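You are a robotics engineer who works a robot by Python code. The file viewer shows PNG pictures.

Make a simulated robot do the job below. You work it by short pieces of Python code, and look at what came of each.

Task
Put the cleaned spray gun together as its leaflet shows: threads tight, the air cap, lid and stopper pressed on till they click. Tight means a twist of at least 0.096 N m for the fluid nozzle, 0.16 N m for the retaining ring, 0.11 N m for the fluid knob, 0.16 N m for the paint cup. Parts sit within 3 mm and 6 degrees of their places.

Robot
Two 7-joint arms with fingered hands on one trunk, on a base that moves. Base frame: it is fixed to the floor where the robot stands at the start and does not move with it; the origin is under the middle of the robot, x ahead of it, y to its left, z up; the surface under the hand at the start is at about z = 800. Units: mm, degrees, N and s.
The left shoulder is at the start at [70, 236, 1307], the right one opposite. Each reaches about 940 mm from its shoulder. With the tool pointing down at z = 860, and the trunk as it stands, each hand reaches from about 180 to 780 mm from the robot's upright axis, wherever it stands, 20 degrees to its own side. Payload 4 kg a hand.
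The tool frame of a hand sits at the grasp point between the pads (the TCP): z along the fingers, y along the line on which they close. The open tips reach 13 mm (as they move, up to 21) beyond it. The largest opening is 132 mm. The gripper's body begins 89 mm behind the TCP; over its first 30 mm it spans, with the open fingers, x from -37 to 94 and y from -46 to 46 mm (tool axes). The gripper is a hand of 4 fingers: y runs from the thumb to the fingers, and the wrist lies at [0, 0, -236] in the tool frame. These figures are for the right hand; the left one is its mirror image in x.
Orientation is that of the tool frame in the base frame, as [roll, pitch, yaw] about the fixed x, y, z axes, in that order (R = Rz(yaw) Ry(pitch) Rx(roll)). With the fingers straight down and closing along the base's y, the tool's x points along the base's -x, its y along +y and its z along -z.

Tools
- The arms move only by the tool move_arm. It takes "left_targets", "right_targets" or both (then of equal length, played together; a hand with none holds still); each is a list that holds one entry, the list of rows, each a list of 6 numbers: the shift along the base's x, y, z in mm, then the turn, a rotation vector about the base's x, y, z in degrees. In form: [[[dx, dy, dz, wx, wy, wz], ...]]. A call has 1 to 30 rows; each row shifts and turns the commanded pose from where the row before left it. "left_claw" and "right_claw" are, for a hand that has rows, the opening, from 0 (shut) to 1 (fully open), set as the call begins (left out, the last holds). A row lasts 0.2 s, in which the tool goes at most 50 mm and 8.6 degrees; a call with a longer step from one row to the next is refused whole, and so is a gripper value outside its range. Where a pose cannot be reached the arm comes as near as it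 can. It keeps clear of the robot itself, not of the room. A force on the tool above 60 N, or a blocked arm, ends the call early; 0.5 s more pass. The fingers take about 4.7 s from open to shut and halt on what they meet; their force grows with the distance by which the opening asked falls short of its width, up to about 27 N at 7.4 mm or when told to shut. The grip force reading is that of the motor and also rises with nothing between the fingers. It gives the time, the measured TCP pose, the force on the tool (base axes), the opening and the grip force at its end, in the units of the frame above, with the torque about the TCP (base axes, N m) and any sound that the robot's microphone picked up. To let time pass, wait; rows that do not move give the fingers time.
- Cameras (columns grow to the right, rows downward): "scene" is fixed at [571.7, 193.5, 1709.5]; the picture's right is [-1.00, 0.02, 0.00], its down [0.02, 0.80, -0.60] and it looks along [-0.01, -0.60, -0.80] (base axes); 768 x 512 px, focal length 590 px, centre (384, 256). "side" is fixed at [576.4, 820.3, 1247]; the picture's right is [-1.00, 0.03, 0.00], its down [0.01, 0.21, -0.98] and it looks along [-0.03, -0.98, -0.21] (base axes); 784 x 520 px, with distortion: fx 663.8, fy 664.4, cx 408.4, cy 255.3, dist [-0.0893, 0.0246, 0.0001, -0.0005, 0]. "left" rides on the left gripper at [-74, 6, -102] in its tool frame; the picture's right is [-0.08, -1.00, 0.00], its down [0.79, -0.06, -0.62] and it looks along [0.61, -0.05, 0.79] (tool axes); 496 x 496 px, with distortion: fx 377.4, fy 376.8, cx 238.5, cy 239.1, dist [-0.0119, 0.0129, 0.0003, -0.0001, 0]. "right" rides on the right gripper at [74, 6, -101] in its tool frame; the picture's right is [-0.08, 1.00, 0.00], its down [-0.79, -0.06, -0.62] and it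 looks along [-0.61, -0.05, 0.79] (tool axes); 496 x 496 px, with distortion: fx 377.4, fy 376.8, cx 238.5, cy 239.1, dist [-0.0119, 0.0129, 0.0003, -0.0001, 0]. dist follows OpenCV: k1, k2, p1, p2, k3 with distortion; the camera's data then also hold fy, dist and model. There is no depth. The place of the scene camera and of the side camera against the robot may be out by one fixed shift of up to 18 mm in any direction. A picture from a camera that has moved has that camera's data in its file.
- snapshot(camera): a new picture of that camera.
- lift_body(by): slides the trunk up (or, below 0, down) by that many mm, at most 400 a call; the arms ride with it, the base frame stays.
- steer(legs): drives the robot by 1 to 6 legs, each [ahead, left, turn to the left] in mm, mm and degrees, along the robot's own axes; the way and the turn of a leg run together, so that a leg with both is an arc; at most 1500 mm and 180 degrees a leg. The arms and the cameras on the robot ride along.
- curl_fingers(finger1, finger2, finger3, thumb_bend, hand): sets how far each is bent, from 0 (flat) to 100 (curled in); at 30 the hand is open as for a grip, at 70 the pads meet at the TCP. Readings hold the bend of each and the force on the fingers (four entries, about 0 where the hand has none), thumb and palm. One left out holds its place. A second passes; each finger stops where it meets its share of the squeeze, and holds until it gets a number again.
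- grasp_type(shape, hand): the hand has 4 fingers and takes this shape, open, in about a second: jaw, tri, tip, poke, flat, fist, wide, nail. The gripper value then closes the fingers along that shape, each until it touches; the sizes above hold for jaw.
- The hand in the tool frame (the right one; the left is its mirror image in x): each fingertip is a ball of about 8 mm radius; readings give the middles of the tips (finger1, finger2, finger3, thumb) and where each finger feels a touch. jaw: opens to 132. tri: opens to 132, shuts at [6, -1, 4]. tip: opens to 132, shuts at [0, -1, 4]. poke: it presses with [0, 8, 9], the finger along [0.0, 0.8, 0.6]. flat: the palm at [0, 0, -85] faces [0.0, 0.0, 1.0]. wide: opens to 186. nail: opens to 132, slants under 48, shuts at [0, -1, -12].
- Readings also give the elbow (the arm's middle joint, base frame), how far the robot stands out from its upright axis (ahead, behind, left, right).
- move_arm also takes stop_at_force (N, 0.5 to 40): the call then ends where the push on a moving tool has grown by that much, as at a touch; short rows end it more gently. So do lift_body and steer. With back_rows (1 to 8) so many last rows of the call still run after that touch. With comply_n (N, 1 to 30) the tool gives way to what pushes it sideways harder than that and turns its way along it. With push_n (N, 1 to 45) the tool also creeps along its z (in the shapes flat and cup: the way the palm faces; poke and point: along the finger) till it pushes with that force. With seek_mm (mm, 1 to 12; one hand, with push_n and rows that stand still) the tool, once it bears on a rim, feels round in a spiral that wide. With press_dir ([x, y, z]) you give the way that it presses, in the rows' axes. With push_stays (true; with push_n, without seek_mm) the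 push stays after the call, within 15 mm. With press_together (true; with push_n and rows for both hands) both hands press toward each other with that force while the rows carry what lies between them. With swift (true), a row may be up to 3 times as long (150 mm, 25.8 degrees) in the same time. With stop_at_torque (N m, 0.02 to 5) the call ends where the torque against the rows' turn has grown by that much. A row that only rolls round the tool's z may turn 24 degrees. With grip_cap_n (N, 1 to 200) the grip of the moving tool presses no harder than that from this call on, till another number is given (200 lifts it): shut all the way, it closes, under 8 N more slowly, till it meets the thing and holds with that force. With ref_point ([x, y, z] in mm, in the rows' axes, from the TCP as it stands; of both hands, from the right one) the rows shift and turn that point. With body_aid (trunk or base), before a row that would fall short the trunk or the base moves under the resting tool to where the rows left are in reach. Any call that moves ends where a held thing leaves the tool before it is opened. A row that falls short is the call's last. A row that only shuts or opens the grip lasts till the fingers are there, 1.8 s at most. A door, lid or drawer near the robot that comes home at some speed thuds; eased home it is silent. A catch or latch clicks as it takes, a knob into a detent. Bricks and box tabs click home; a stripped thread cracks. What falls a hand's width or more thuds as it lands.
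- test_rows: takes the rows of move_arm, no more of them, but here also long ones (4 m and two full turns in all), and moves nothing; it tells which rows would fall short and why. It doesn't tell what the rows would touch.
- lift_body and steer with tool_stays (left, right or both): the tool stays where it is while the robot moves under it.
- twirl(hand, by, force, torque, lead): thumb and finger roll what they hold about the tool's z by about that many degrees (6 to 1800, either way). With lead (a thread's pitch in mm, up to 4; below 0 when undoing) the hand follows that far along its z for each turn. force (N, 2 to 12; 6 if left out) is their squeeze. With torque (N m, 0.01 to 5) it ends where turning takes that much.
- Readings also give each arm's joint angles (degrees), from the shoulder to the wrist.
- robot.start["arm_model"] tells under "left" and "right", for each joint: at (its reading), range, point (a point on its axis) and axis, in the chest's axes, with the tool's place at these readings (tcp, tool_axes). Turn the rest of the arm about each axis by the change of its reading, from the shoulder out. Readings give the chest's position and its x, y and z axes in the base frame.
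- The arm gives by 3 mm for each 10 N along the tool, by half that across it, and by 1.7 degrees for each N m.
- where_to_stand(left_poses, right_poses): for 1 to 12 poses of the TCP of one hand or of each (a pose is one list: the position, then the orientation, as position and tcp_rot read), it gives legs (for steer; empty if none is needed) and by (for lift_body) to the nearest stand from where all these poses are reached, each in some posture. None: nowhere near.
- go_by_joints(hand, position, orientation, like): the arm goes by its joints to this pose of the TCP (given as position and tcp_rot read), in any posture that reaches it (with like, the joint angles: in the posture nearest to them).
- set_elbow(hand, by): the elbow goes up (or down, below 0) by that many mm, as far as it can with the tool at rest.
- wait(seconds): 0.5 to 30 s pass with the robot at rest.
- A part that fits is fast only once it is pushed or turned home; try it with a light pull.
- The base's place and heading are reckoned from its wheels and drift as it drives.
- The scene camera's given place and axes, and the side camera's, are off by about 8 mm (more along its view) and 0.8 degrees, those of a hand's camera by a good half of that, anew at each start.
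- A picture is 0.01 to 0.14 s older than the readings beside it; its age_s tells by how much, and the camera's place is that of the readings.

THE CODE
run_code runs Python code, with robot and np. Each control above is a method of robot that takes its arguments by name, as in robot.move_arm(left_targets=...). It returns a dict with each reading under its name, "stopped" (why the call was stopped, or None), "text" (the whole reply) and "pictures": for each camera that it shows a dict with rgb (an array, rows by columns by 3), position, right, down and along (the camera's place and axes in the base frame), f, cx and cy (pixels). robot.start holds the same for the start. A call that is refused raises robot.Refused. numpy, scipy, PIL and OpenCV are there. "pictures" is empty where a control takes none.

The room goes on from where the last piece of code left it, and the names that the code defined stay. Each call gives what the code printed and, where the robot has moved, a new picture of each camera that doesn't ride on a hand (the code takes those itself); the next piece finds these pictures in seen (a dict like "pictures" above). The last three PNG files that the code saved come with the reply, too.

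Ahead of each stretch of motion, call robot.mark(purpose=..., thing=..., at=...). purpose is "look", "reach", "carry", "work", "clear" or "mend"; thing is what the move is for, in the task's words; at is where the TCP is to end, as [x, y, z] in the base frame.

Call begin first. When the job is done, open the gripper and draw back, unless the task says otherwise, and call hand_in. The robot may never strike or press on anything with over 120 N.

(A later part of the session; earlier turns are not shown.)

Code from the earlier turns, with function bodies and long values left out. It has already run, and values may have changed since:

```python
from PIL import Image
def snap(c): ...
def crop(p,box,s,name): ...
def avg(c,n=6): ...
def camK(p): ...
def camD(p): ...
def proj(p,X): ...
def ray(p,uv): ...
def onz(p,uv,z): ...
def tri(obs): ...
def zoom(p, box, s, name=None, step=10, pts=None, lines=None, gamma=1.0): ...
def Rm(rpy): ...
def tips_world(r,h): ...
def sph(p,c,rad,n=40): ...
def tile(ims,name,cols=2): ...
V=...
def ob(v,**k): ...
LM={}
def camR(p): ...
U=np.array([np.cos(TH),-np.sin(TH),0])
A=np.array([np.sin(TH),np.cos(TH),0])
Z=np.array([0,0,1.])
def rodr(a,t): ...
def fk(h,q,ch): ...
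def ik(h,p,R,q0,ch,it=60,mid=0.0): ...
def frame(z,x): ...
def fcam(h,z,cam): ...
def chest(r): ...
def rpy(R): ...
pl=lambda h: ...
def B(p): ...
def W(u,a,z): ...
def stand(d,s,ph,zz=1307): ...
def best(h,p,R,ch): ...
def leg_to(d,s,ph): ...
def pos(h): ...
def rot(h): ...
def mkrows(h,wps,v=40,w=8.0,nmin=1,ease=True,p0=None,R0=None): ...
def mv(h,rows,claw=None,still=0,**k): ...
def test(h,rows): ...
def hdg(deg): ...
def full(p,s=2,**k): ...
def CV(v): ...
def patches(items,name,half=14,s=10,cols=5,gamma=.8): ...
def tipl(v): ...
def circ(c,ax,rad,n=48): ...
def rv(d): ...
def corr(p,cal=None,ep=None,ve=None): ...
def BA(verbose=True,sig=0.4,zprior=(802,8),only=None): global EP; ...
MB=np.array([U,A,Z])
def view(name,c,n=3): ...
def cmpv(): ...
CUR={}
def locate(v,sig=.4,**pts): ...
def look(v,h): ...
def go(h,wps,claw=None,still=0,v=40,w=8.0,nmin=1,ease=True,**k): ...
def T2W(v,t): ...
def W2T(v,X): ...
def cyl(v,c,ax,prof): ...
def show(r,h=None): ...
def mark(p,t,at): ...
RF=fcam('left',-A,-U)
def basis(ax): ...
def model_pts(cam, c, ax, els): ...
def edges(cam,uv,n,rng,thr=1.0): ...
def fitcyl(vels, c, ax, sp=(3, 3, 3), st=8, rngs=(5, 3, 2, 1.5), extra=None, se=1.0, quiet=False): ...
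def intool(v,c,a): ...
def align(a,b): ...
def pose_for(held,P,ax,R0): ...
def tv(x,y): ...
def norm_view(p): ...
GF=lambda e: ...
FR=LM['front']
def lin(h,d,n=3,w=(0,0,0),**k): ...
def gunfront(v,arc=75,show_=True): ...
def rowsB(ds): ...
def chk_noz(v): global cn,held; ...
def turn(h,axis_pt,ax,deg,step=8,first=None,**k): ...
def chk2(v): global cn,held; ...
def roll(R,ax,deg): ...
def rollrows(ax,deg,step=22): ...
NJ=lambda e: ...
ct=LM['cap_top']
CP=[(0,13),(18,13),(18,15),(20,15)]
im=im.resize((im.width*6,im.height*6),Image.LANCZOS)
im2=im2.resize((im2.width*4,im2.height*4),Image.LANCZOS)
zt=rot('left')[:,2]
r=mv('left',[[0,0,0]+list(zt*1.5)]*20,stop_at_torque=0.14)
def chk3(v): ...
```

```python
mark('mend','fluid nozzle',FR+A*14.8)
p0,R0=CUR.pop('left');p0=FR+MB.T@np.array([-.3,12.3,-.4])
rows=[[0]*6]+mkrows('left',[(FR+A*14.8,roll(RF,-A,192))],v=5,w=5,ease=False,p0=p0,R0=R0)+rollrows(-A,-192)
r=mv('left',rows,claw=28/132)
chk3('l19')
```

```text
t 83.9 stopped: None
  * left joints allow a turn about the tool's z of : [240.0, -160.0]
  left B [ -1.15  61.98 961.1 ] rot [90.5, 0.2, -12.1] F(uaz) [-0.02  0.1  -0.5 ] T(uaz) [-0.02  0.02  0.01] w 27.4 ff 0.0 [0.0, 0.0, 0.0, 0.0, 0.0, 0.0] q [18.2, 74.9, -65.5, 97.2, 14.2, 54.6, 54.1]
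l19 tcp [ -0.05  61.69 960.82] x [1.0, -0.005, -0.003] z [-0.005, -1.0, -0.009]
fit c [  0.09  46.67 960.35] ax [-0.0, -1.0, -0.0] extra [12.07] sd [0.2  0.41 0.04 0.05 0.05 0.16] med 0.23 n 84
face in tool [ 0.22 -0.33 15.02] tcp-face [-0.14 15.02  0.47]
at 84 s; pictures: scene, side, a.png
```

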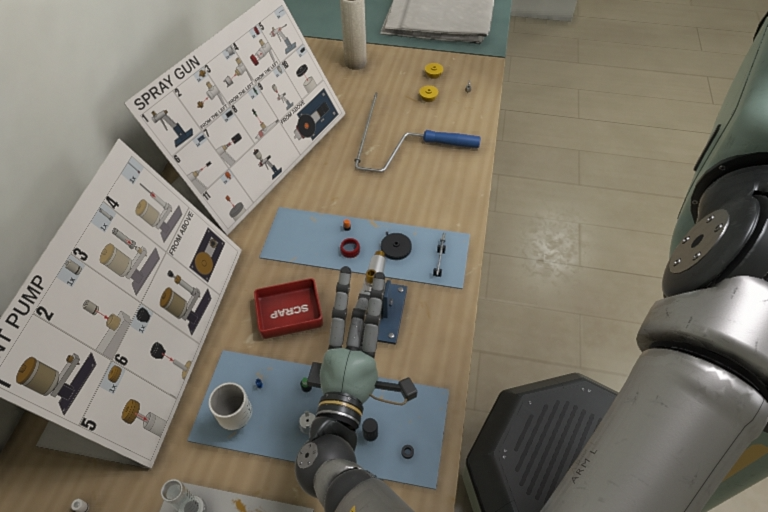

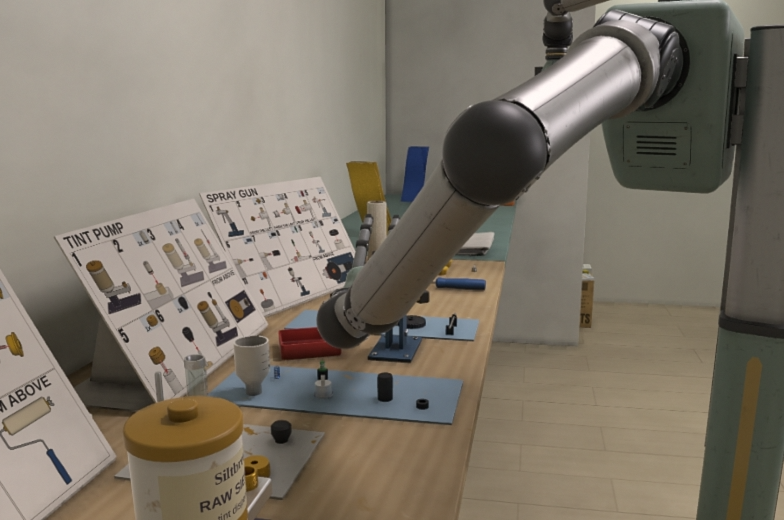

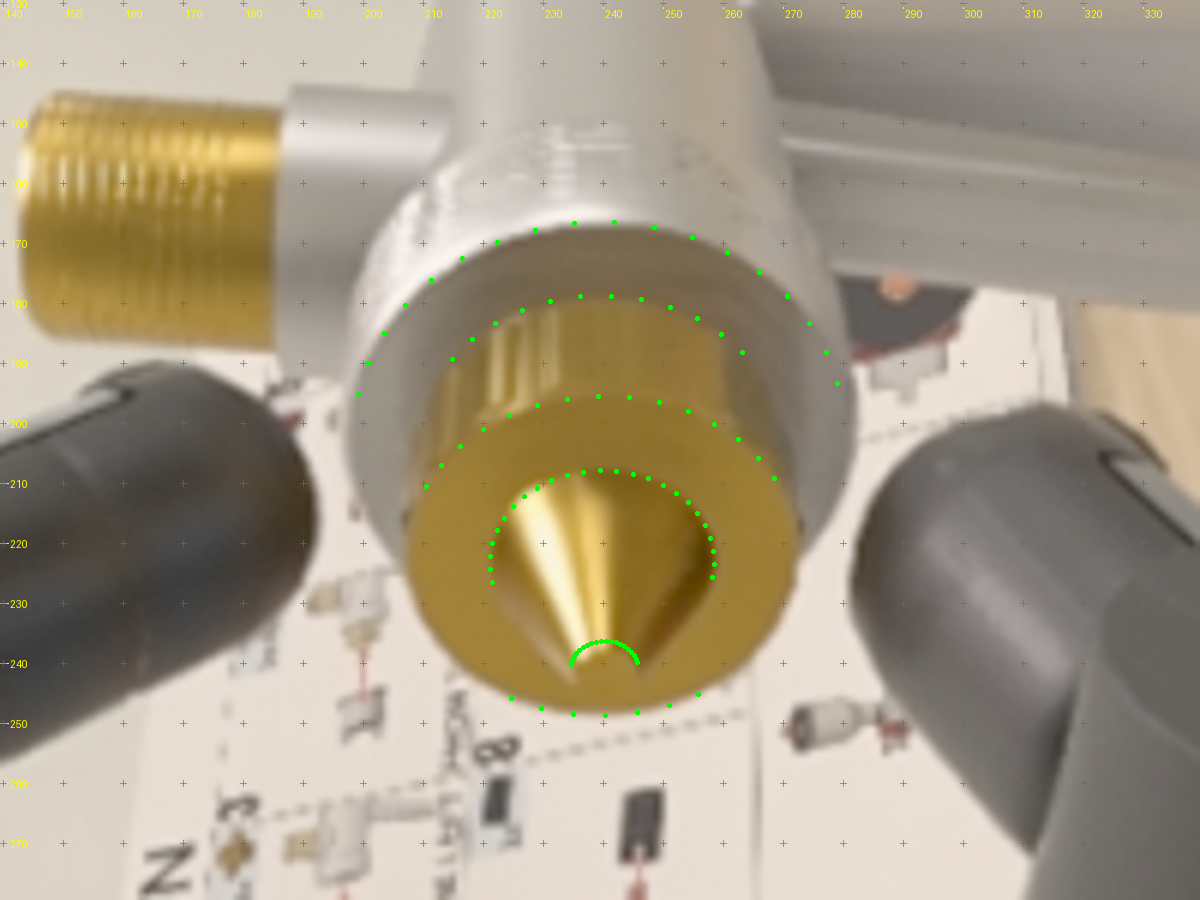

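```python
mark('work','fluid nozzle',FR+A*14.8)
r=lin('left',(0,0,-.4),1,claw=0,still=5,grip_cap_n=16)
if r['left_touch'][1][2]<7.5:
    r=mv('left',[[0,0,0]+list(-A*2.5)]*28,stop_at_torque=0.14)
chk3('l20')
```

```text
t 86.2 stopped: None
  * left_mean force : [0.15, -0.02, 1.29]
  * left_touch : [None, [-0.4, 11.7, 9.2], None, [0.0, -9.3, 4.0]]
  * left joints allow a turn about the tool's z of : [240.0, -160.0]
  left B [  0.5   61.41 959.8 ] rot [90.3, -0.1, -12.1] F(uaz) [1.12 0.03 1.4 ] T(uaz) [-0.13 -0.01  0.  ] w 15.9 ff 15.8 [0.0, 15.9, 0.0, 0.0, 14.5, 0.0] q [18.1, 74.6, -65.5, 96.8, 14.5, 54.8, 53.9]
   meanF(uaz) [0.15 0.01 1.29]
l20 tcp [ -0.16  61.44 958.87] x [1.0, -0.005, 0.001] z [-0.005, -1.0, -0.006]
fit c [ -0.3   46.32 959.41] ax [-0.0, -1.0, -0.0] extra [12.08] sd [0.18 0.39 0.03 0.05 0.05 0.16] med 0.23 n 87
face in tool [-0.06  0.63 15.12] tcp-face [ 0.14 15.12 -0.54]
at 86 s; pictures: scene, side, a.png
```

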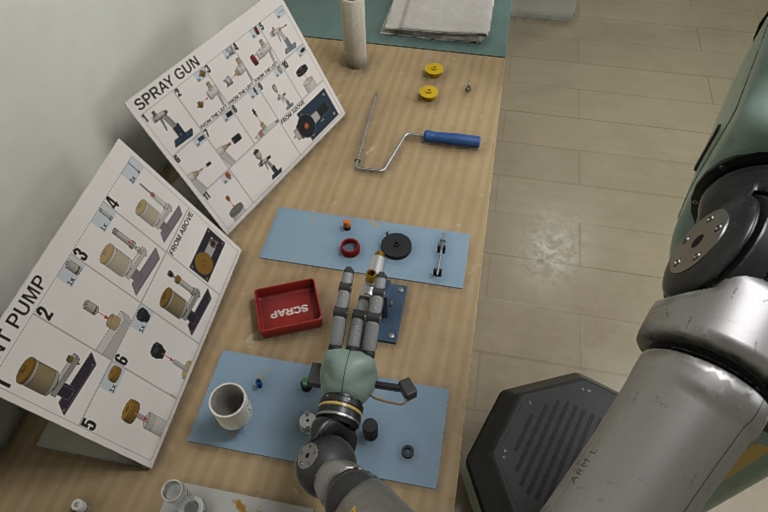

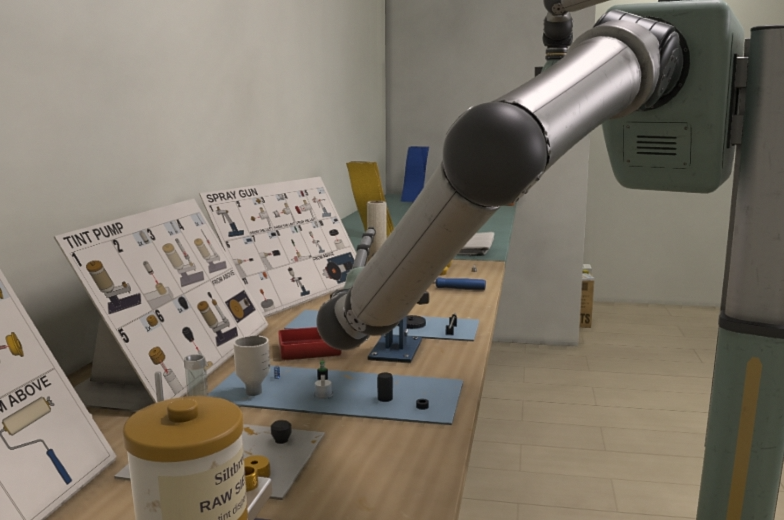

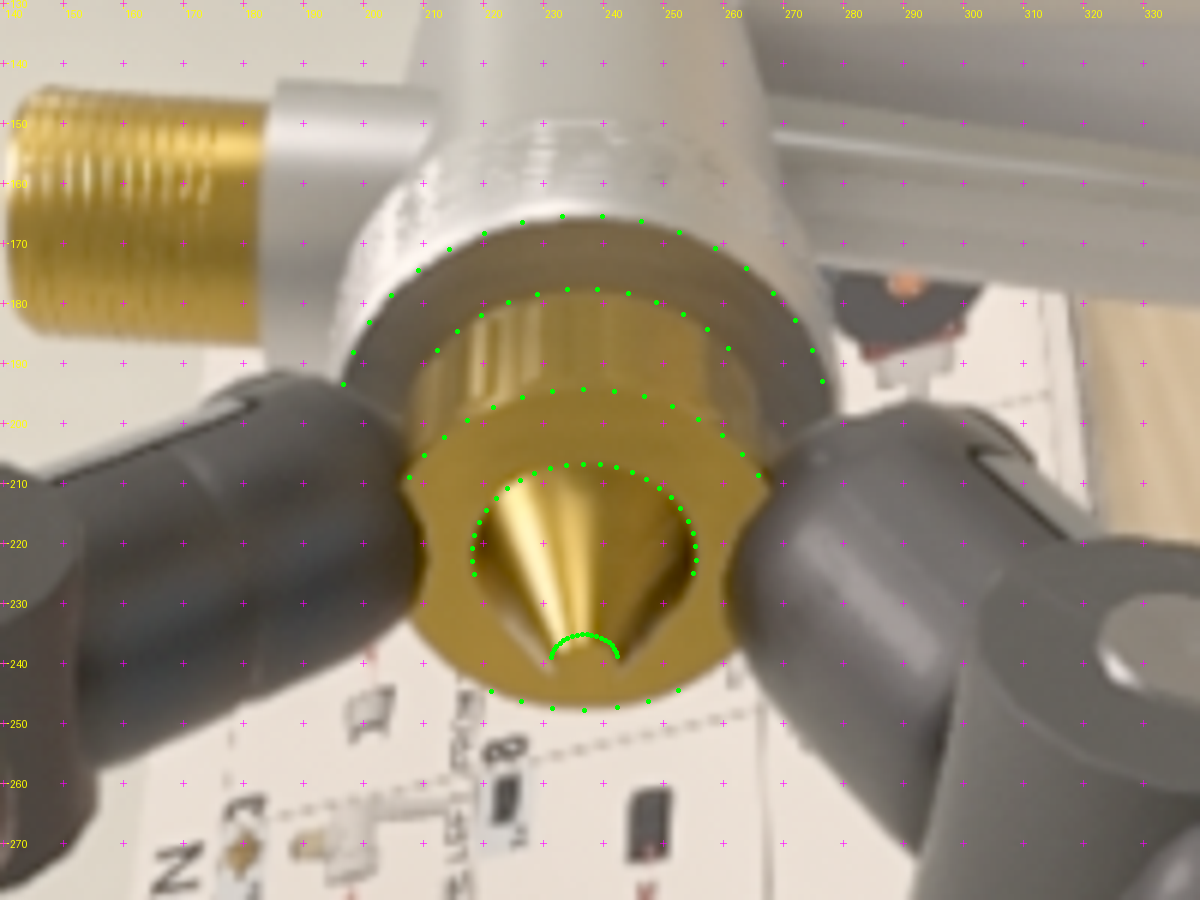

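```python
print(r['left_fingertips'])
mark('mend','fluid nozzle',FR+A*14.8)
r=lin('left',(0,0,.6),3,w=(-6,0,0),claw=23/132)
r=lin('left',(0,0,0),1,claw=0,still=3,grip_cap_n=16);print(r['left_fingertips'])
chk3('l21')
```

```text
[[-23.5, 79.6, 3.4], [-0.4, 15.6, 4.3], [23.4, 79.7, 3.0], [0.2, -17.5, 2.8]]
t 87.2 stopped: None
  * left joints allow a turn about the tool's z of : [250.0, -170.0]
  left B [ -0.76  63.5  960.7 ] rot [84.6, -0.1, -12.1] F(uaz) [-0.2  -0.04 -0.2 ] T(uaz) [-0.03 -0.01  0.04] w 20.8 ff 0.1 [0.0, 0.1, 0.0, 0.0, 0.2, 0.0] q [14.6, 70.8, -63.1, 92.8, 20.5, 59.9, 57.1]
t 89.1 stopped: None
  * left_mean force : [-0.14, -0.52, 0.2]
  * left_touch : [None, [0.5, 9.0, 4.2], None, [0.0, -11.7, 3.0]]
  * left joints allow a turn about the tool's z of : [250.0, -170.0]
  left B [ -0.48  61.21 961.8 ] rot [84.6, -0.1, -12.0] F(uaz) [ 0.05 -1.22 -0.1 ] T(uaz) [0.02 0.02 0.03] w 17.6 ff 16.4 [0.1, 14.4, 0.0, 0.0, 14.0, 0.0] q [14.6, 70.8, -63.1, 92.8, 20.5, 59.8, 57.1]
   meanF(uaz) [-0.03 -0.54  0.2 ]
[[-22.8, 85.2, 0.2], [-0.5, 14.9, 4.9], [22.3, 82.0, 2.1], [0.4, -18.4, 2.9]]
l21 tcp [ -0.32  61.29 961.19] x [1.0, -0.004, 0.001] z [-0.004, -0.996, 0.094]
fit c [ -0.77  46.98 960.99] ax [-0.0, -1.0, -0.0] extra [12.06] sd [0.21 0.44 0.04 0.05 0.05 0.14] med 0.26 n 92
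face in tool [-0.39 -1.55 14.23] tcp-face [ 0.45 14.31  0.2 ]
at 89 s; pictures: scene, side, a.png
```

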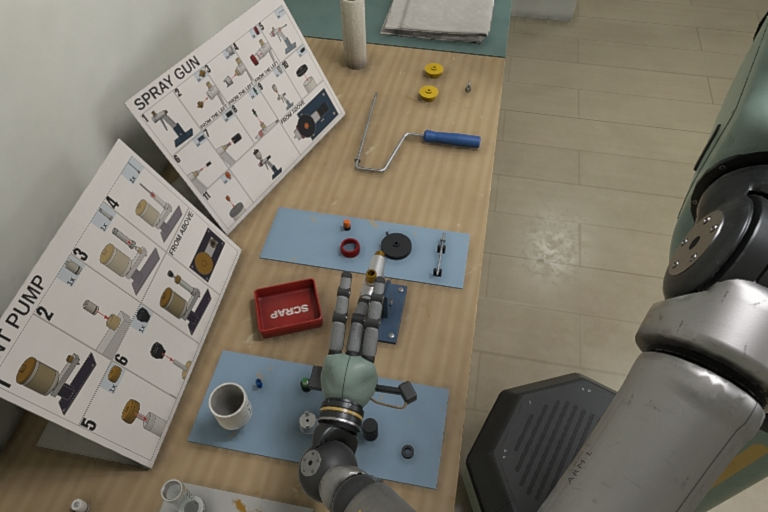

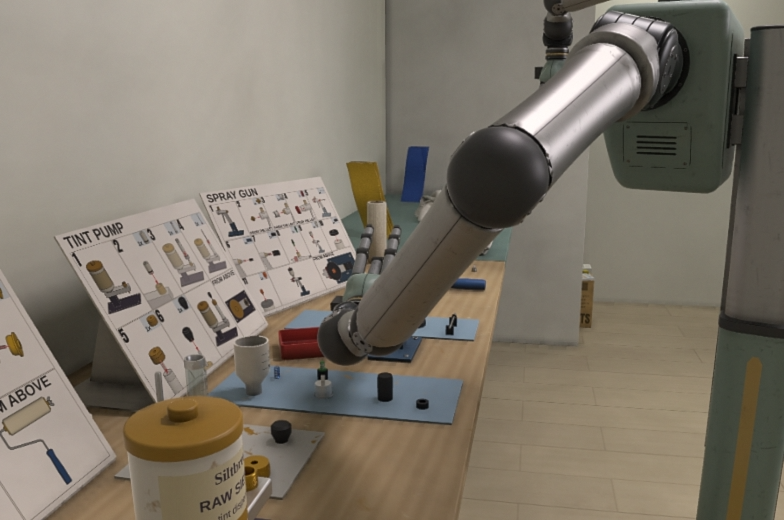

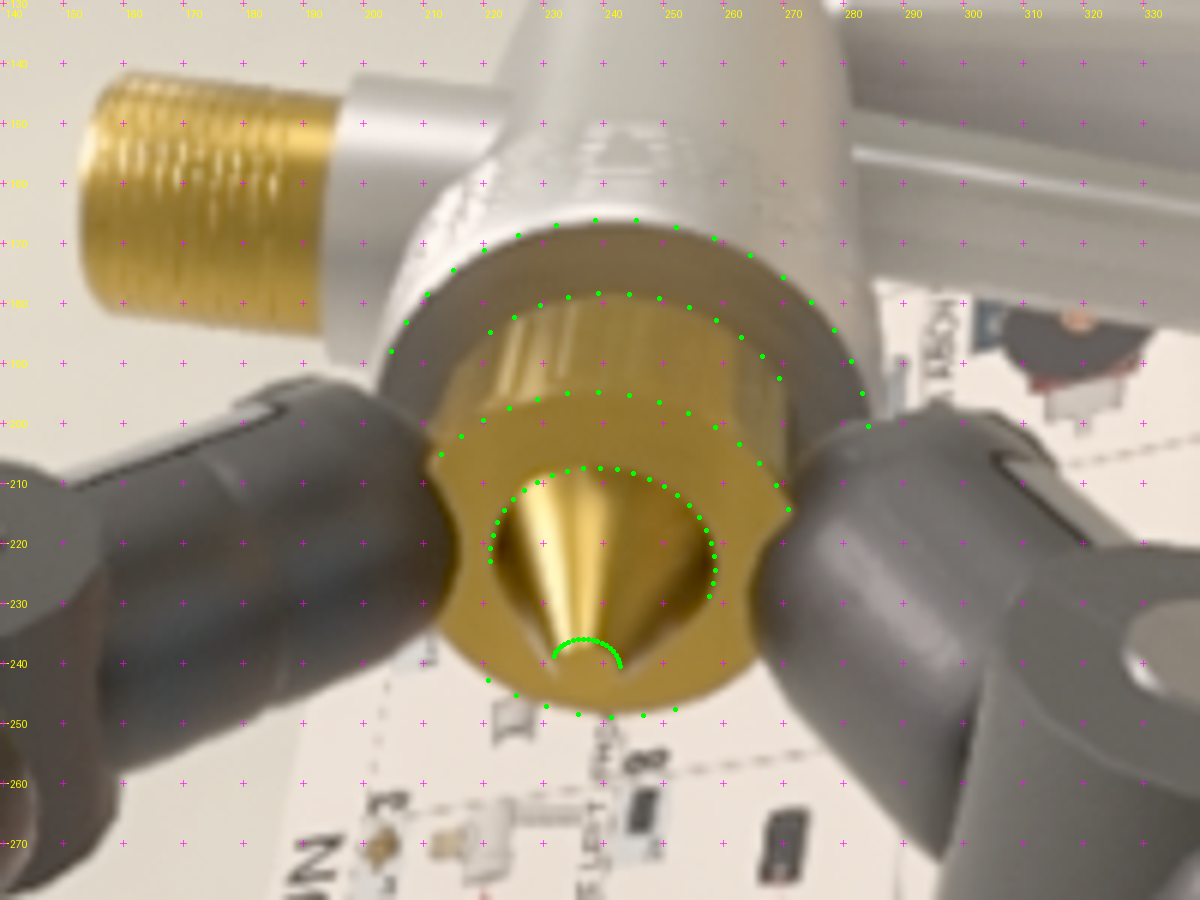

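```python
mark('work','fluid nozzle',FR+A*14.3);CUR.clear()
r=mv('left',[[0,0,0]+list(-A*2.5)]*20,stop_at_torque=0.14)
chk3('l22')
```

```text
t 93.4 stopped: None
  * left_touch : [None, [0.2, 10.4, 3.6], None, [0.5, -11.1, 3.4]]
  * left joints allow a turn about the tool's z of : [210.0, -220.0]
  left B [ -0.93  60.91 961.9 ] rot [84.8, -50.3, -12.3] F(uaz) [ 0.97 -1.23  1.3 ] T(uaz) [0.   0.04 0.  ] w 17.6 ff 15.8 [0.1, 15.2, 0.1, 0.1, 14.6, 0.1] q [28.6, 71.9, -78.4, 91.3, 22.7, 61.6, 9.4]
l22 tcp [ -0.8   60.25 961.19] x [0.639, -0.005, 0.769] z [-0.078, -0.995, 0.058]
fit c [ -0.97  46.12 961.  ] ax [-0.0, -1.0, -0.0] extra [11.94] sd [0.18 0.66 0.26 0.05 0.05 0.19] med 0.48 n 91
face in tool [-0.18 -1.36 14.06] tcp-face [ 0.17 14.13  0.19]
at 93 s; pictures: scene, side, a.png
```

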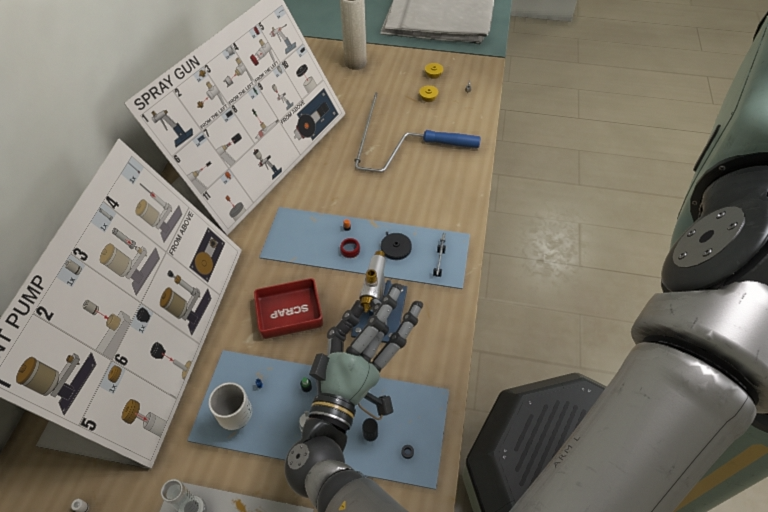

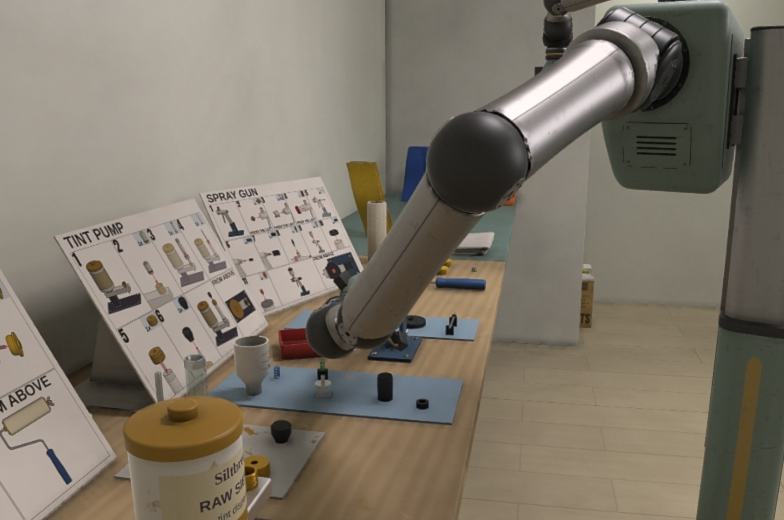

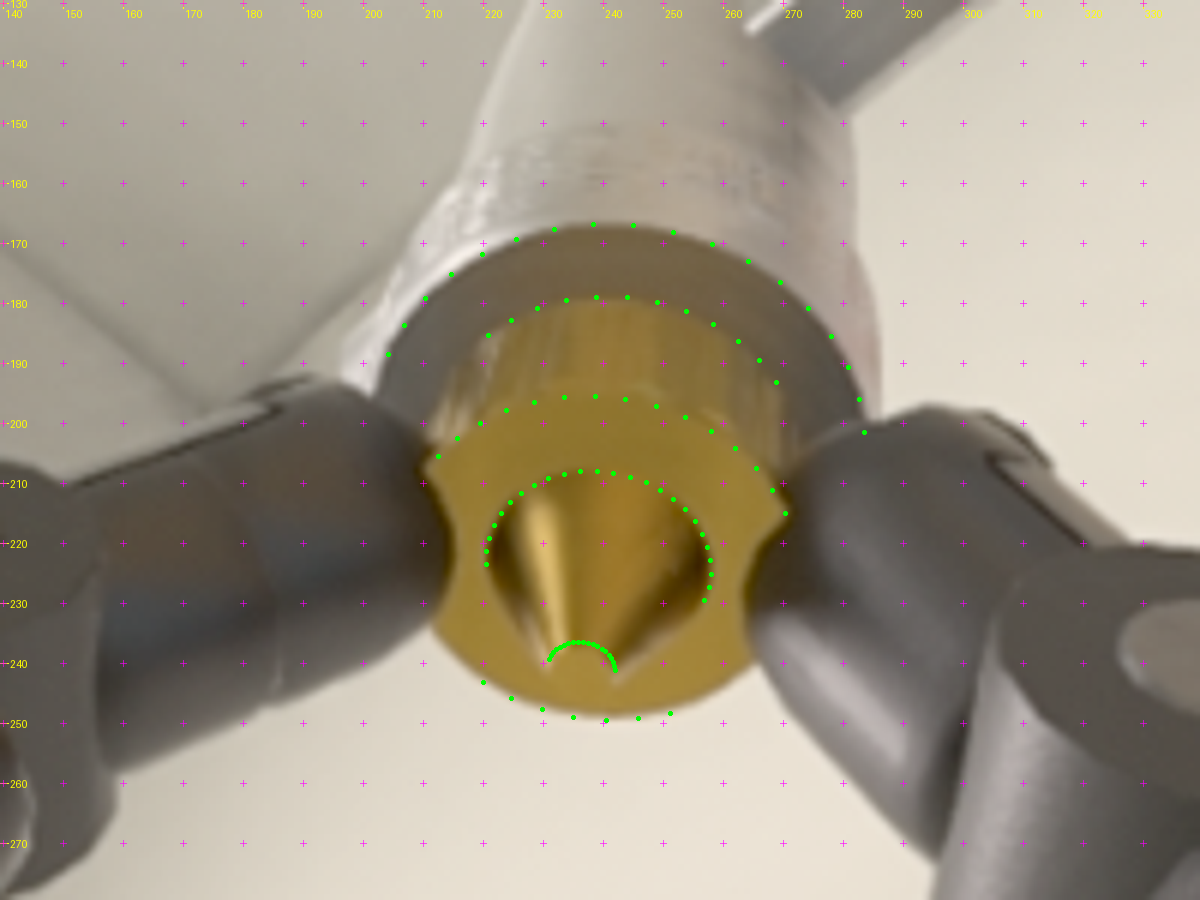

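```python
CUR.clear()
r=mv('left',[[0,0,0]+list(-A*4)]*30,stop_at_torque=0.10)
chk3('l23')
```

```text
t 100.0 stopped: None
  * left_touch : [None, [0.4, 9.6, 3.8], None, [0.1, -11.1, 3.2]]
  * left joints allow a turn about the tool's z of : [60.0, -290.0]
  left B [ -2.53  60.77 959.8 ] rot [-95.7, -9.7, 168.4] F(uaz) [-2.04 -1.96 -0.3 ] T(uaz) [-0.07  0.04  0.02] w 17.6 ff 16.0 [0.0, 15.0, 0.1, 0.0, 14.6, 0.0] q [50.3, 78.1, -102.5, 100.1, 21.9, 49.4, -111.9]
l23 tcp [ -1.87  61.19 960.33] x [-0.986, -0.006, 0.168] z [-0.011, -0.995, -0.098]
fit c [ -1.81  46.97 960.05] ax [0.0, -1.0, -0.0] extra [11.74] sd [0.19 0.41 0.04 0.05 0.06 0.16] med 0.26 n 95
face in tool [-0.03 -1.14 14.18] tcp-face [-0.06 14.22  0.28]
at 100 s; pictures: scene, side, a.png
```

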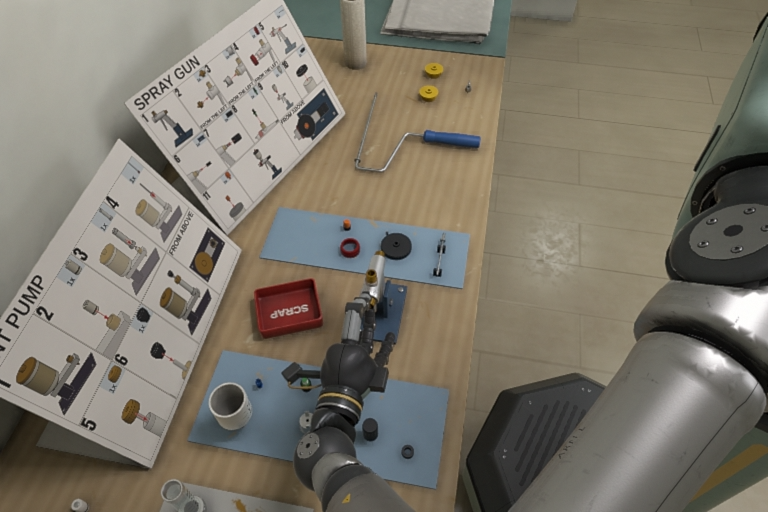

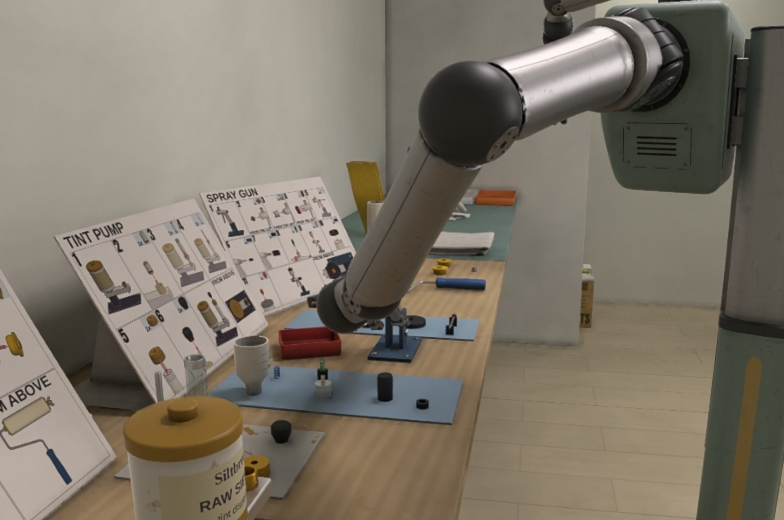

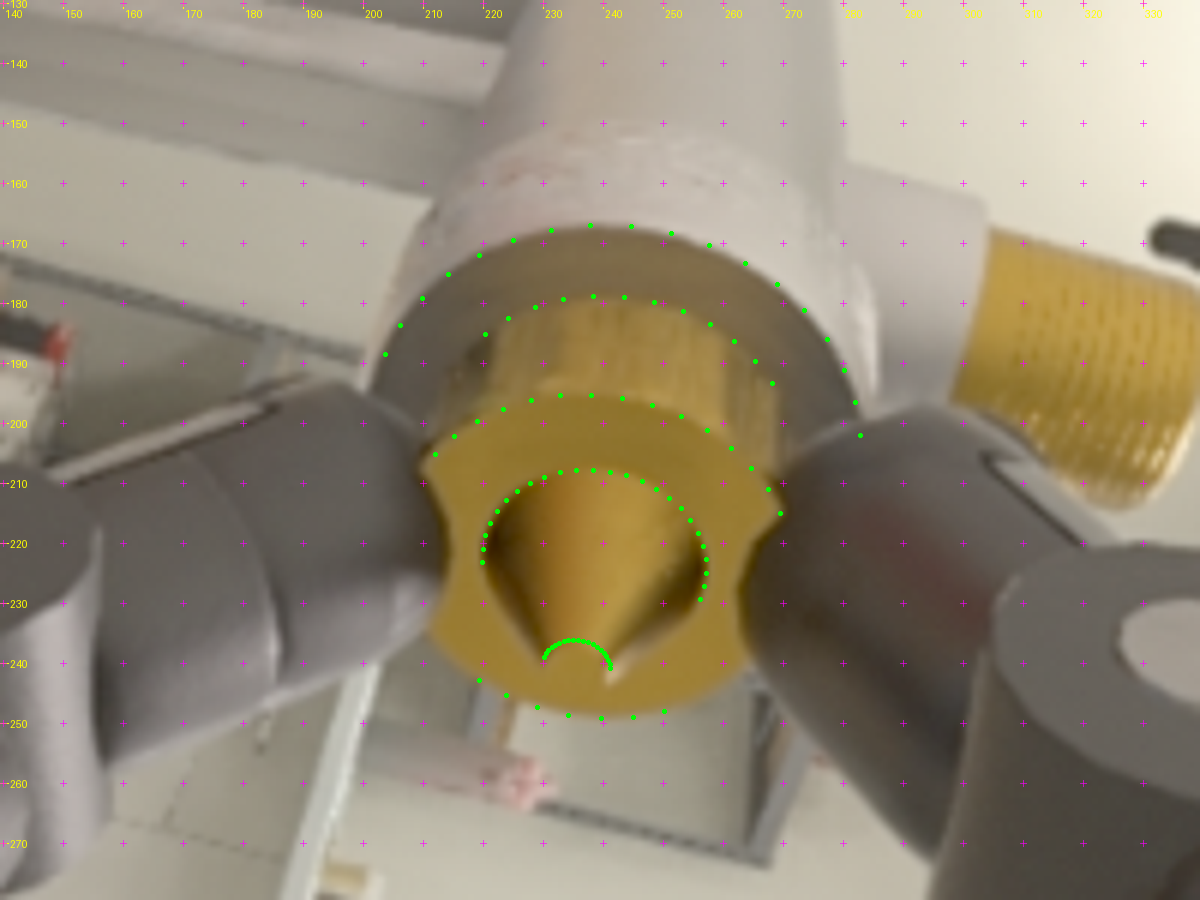

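```python
CUR.clear()
r=mv('left',[[0,0,0]+list(-A*4)]*12,stop_at_torque=0.10)
chk3('l24')
```

```text
t 102.8 stopped: None
  * left_touch : [None, [0.2, 10.2, 3.8], None, [0.0, -11.9, 4.2]]
  * left joints allow a turn about the tool's z of : [10.0, -330.0]
  left B [ -1.17  61.57 960.2 ] rot [-95.3, 37.8, 168.2] F(uaz) [-0.65 -1.77 -1.3 ] T(uaz) [ 0.01  0.02 -0.05] w 17.3 ff 16.0 [0.1, 14.1, 0.0, 0.0, 14.2, 0.0] q [49.7, 78.1, -105.4, 101.3, 28.8, 45.9, -157.6]
l24 tcp [ -1.64  61.1  960.09] x [-0.79, -0.001, -0.613] z [0.058, -0.996, -0.073]
fit c [ -1.58  46.73 960.01] ax [0.0, -1.0, -0.0] extra [11.52] sd [0.14 0.37 0.12 0.05 0.05 0.15] med 0.24 n 89
face in tool [ 0.01 -1.24 14.32] tcp-face [-0.06 14.37  0.08]
at 103 s; pictures: scene, side, a.png
```

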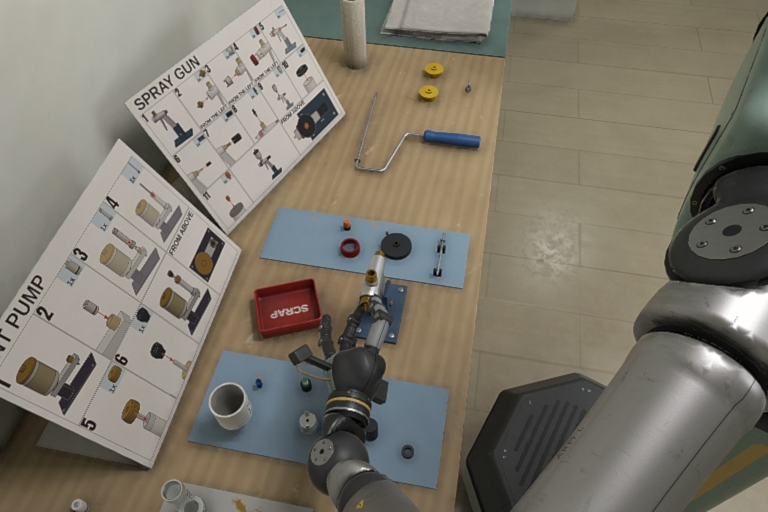

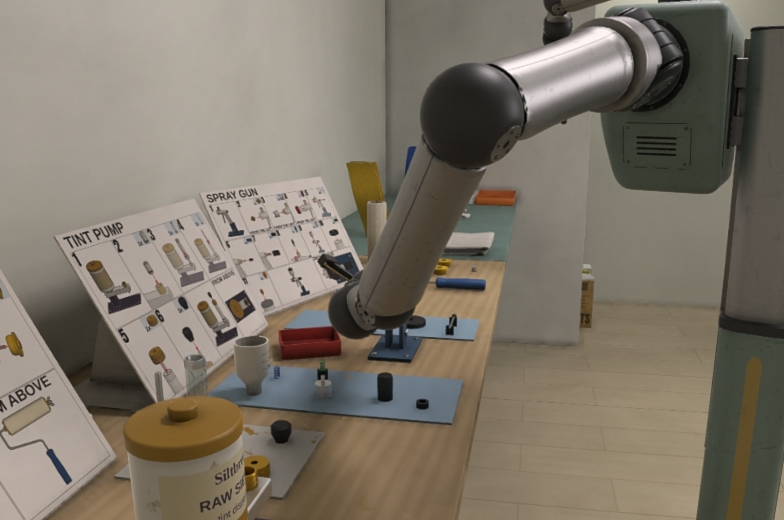

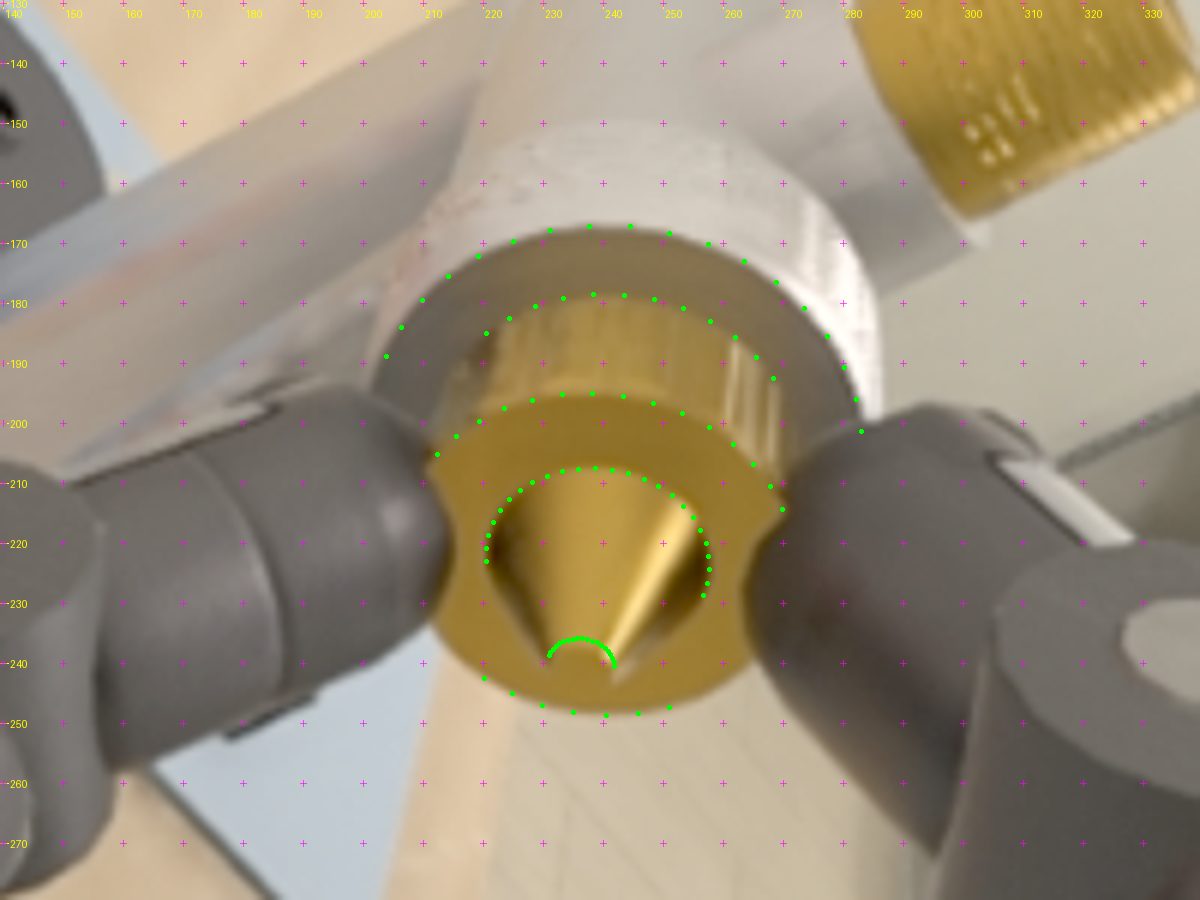

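```python
def back(h,ax,deg,claw,shift=np.zeros(3)):
    p0,R0=CUR.pop(h,(pos(h),rot(h)));R1=roll(R0,R0[:,2],-deg);R2=roll(R0,ax,-deg)
    rows=[[0]*6]+rollrows(R0[:,2],-deg)+mkrows(h,[(p0+shift,R2)],v=5,w=5,ease=False,p0=p0,R0=R1)
    return mv(h,rows,claw=claw)
r=back('left',-A,290,30/132,shift=U*.7)
chk3('l25')
```

```text
t 108.0 stopped: None
  * left joints allow a turn about the tool's z of : [320.0, -40.0]
  left B [  0.35  60.66 961.  ] rot [83.6, 71.9, -12.9] F(uaz) [-0.26  0.25  0.  ] T(uaz) [-0.02  0.05 -0.01] w 30.1 ff 0.0 [0.0, 0.0, 0.0, 0.0, 0.0, 0.0] q [24.3, 75.0, -78.9, 98.0, 30.1, 50.2, 132.2]
l25 tcp [  0.6   60.78 960.29] x [0.31, -0.006, -0.951] z [0.087, -0.996, 0.035]
fit c [  0.17  46.33 959.42] ax [0.0, -1.0, 0.0] extra [11.45] sd [0.09 0.49 0.22 0.05 0.05 0.17] med 0.29 n 83
face in tool [ 0.78 -2.03 14.32] tcp-face [ 0.42 14.46  0.87]
at 108 s; pictures: scene, side, a.png
```

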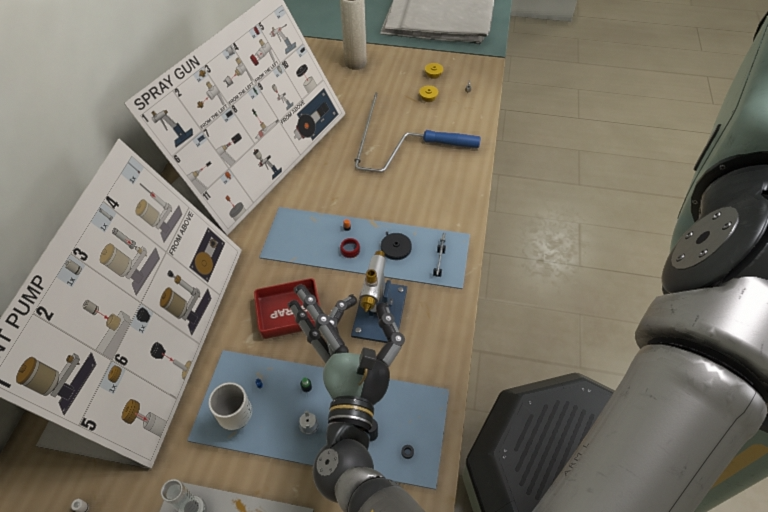

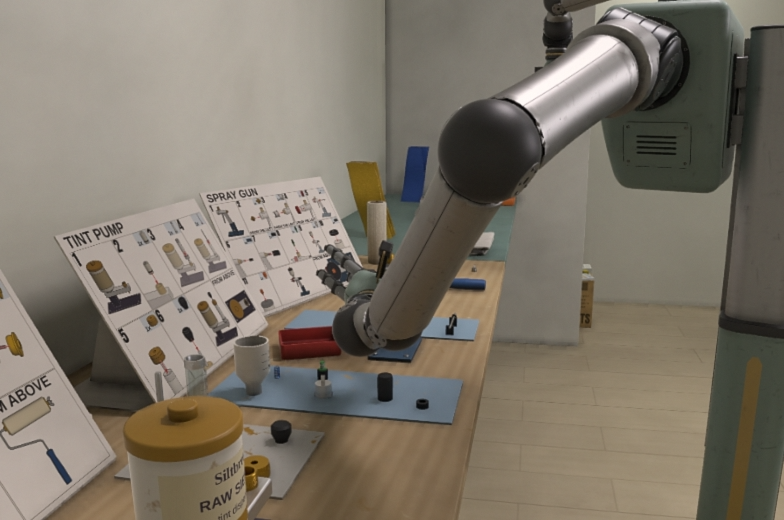

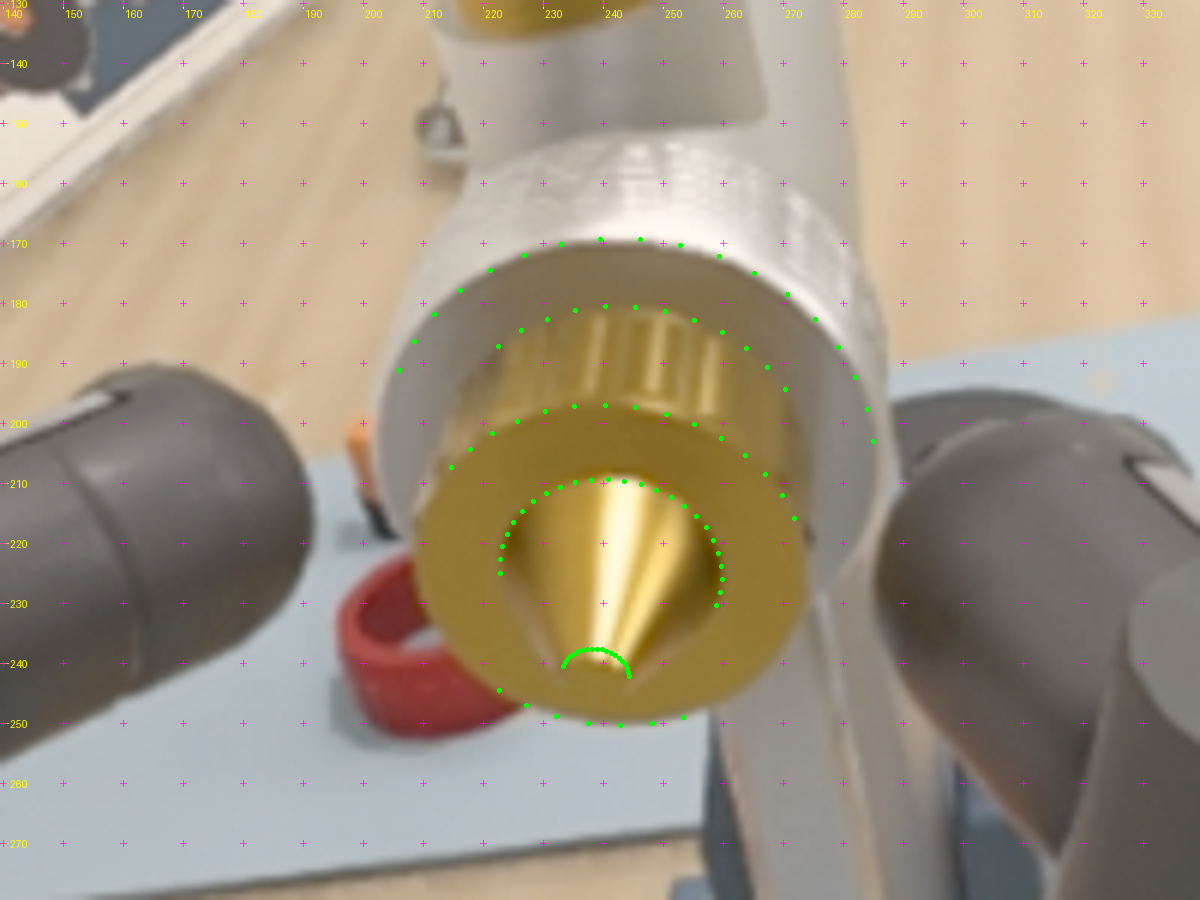

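```python
r=lin('left',(-.4,0,-.7),1,claw=0,still=3,grip_cap_n=16)
if r['left_touch'][1][2]<7:
    for n in (30,28):
        r=mv('left',[[0,0,0]+list(-A*5)]*n,stop_at_torque=0.11)
        if r['stopped'] or (MB@r['left_ft_torque'])[1]>.07: break
chk3('l26')
```

```text
t 110.6 stopped: None
  * left_mean force : [-0.79, -1.32, 0.03]
  * left_touch : [None, [0.0, 9.9, 3.8], None, [0.8, -10.5, 4.3]]
  * left joints allow a turn about the tool's z of : [320.0, -40.0]
  left B [ -0.31  59.91 960.8 ] rot [83.7, 72.0, -12.9] F(uaz) [-0.95 -3.26  0.5 ] T(uaz) [-0.    0.02  0.01] w 17.3 ff 15.9 [0.0, 13.7, 0.0, 0.0, 15.2, 0.1] q [24.2, 74.8, -78.9, 97.9, 30.0, 50.3, 132.2]
   meanF(uaz) [-0.5  -1.45  0.03]
t 116.9 stopped: None
  * left_touch : [None, [-0.3, 10.5, 4.0], None, [0.5, -11.0, 3.9]]
  * left joints allow a turn about the tool's z of : [180.0, -240.0]
  left B [ -0.74  59.52 960.8 ] rot [85.8, -77.8, -13.0] F(uaz) [-0.77 -5.58  0.5 ] T(uaz) [-0.03  0.03  0.  ] w 17.1 ff 15.8 [0.0, 14.7, 0.1, 0.0, 14.1, 0.0] q [49.6, 72.0, -105.6, 91.1, 35.1, 58.8, -11.0]
t 121.8 stopped: stopped in row 18 (left hand): the torque grew by the amount asked; the commanded pose is now the measured one
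  * left_touch : [None, [-0.3, 9.5, 3.9], None, [0.1, -10.7, 4.0]]
  * left joints allow a turn about the tool's z of : [80.0, -280.0]
  * stopped in row 18 (left hand) : the torque grew by the amount asked; the commanded pose is now the measured one
  left B [ -0.92  59.89 960.6 ] rot [-95.4, -16.8, 168.2] F(uaz) [ 0.68 -1.29  0.2 ] T(uaz) [-0.01  0.05 -0.01] w 17.0 ff 16.7 [0.1, 14.6, 0.0, 0.0, 14.4, 0.0] q [67.3, 75.2, -124.9, 98.2, 32.6, 49.4, -99.3]
l26 tcp [ -0.66  60.12 959.78] x [-0.957, -0.001, 0.289] z [-0.026, -0.996, -0.091]
fit c [ -0.66  46.49 959.62] ax [0.0, -1.0, -0.0] extra [10.93] sd [0.22 0.46 0.06 0.05 0.05 0.17] med 0.27 n 92
face in tool [-0.03 -1.13 13.59] tcp-face [ 0.01 13.63  0.16]
at 122 s; pictures: scene, side, a.png
```

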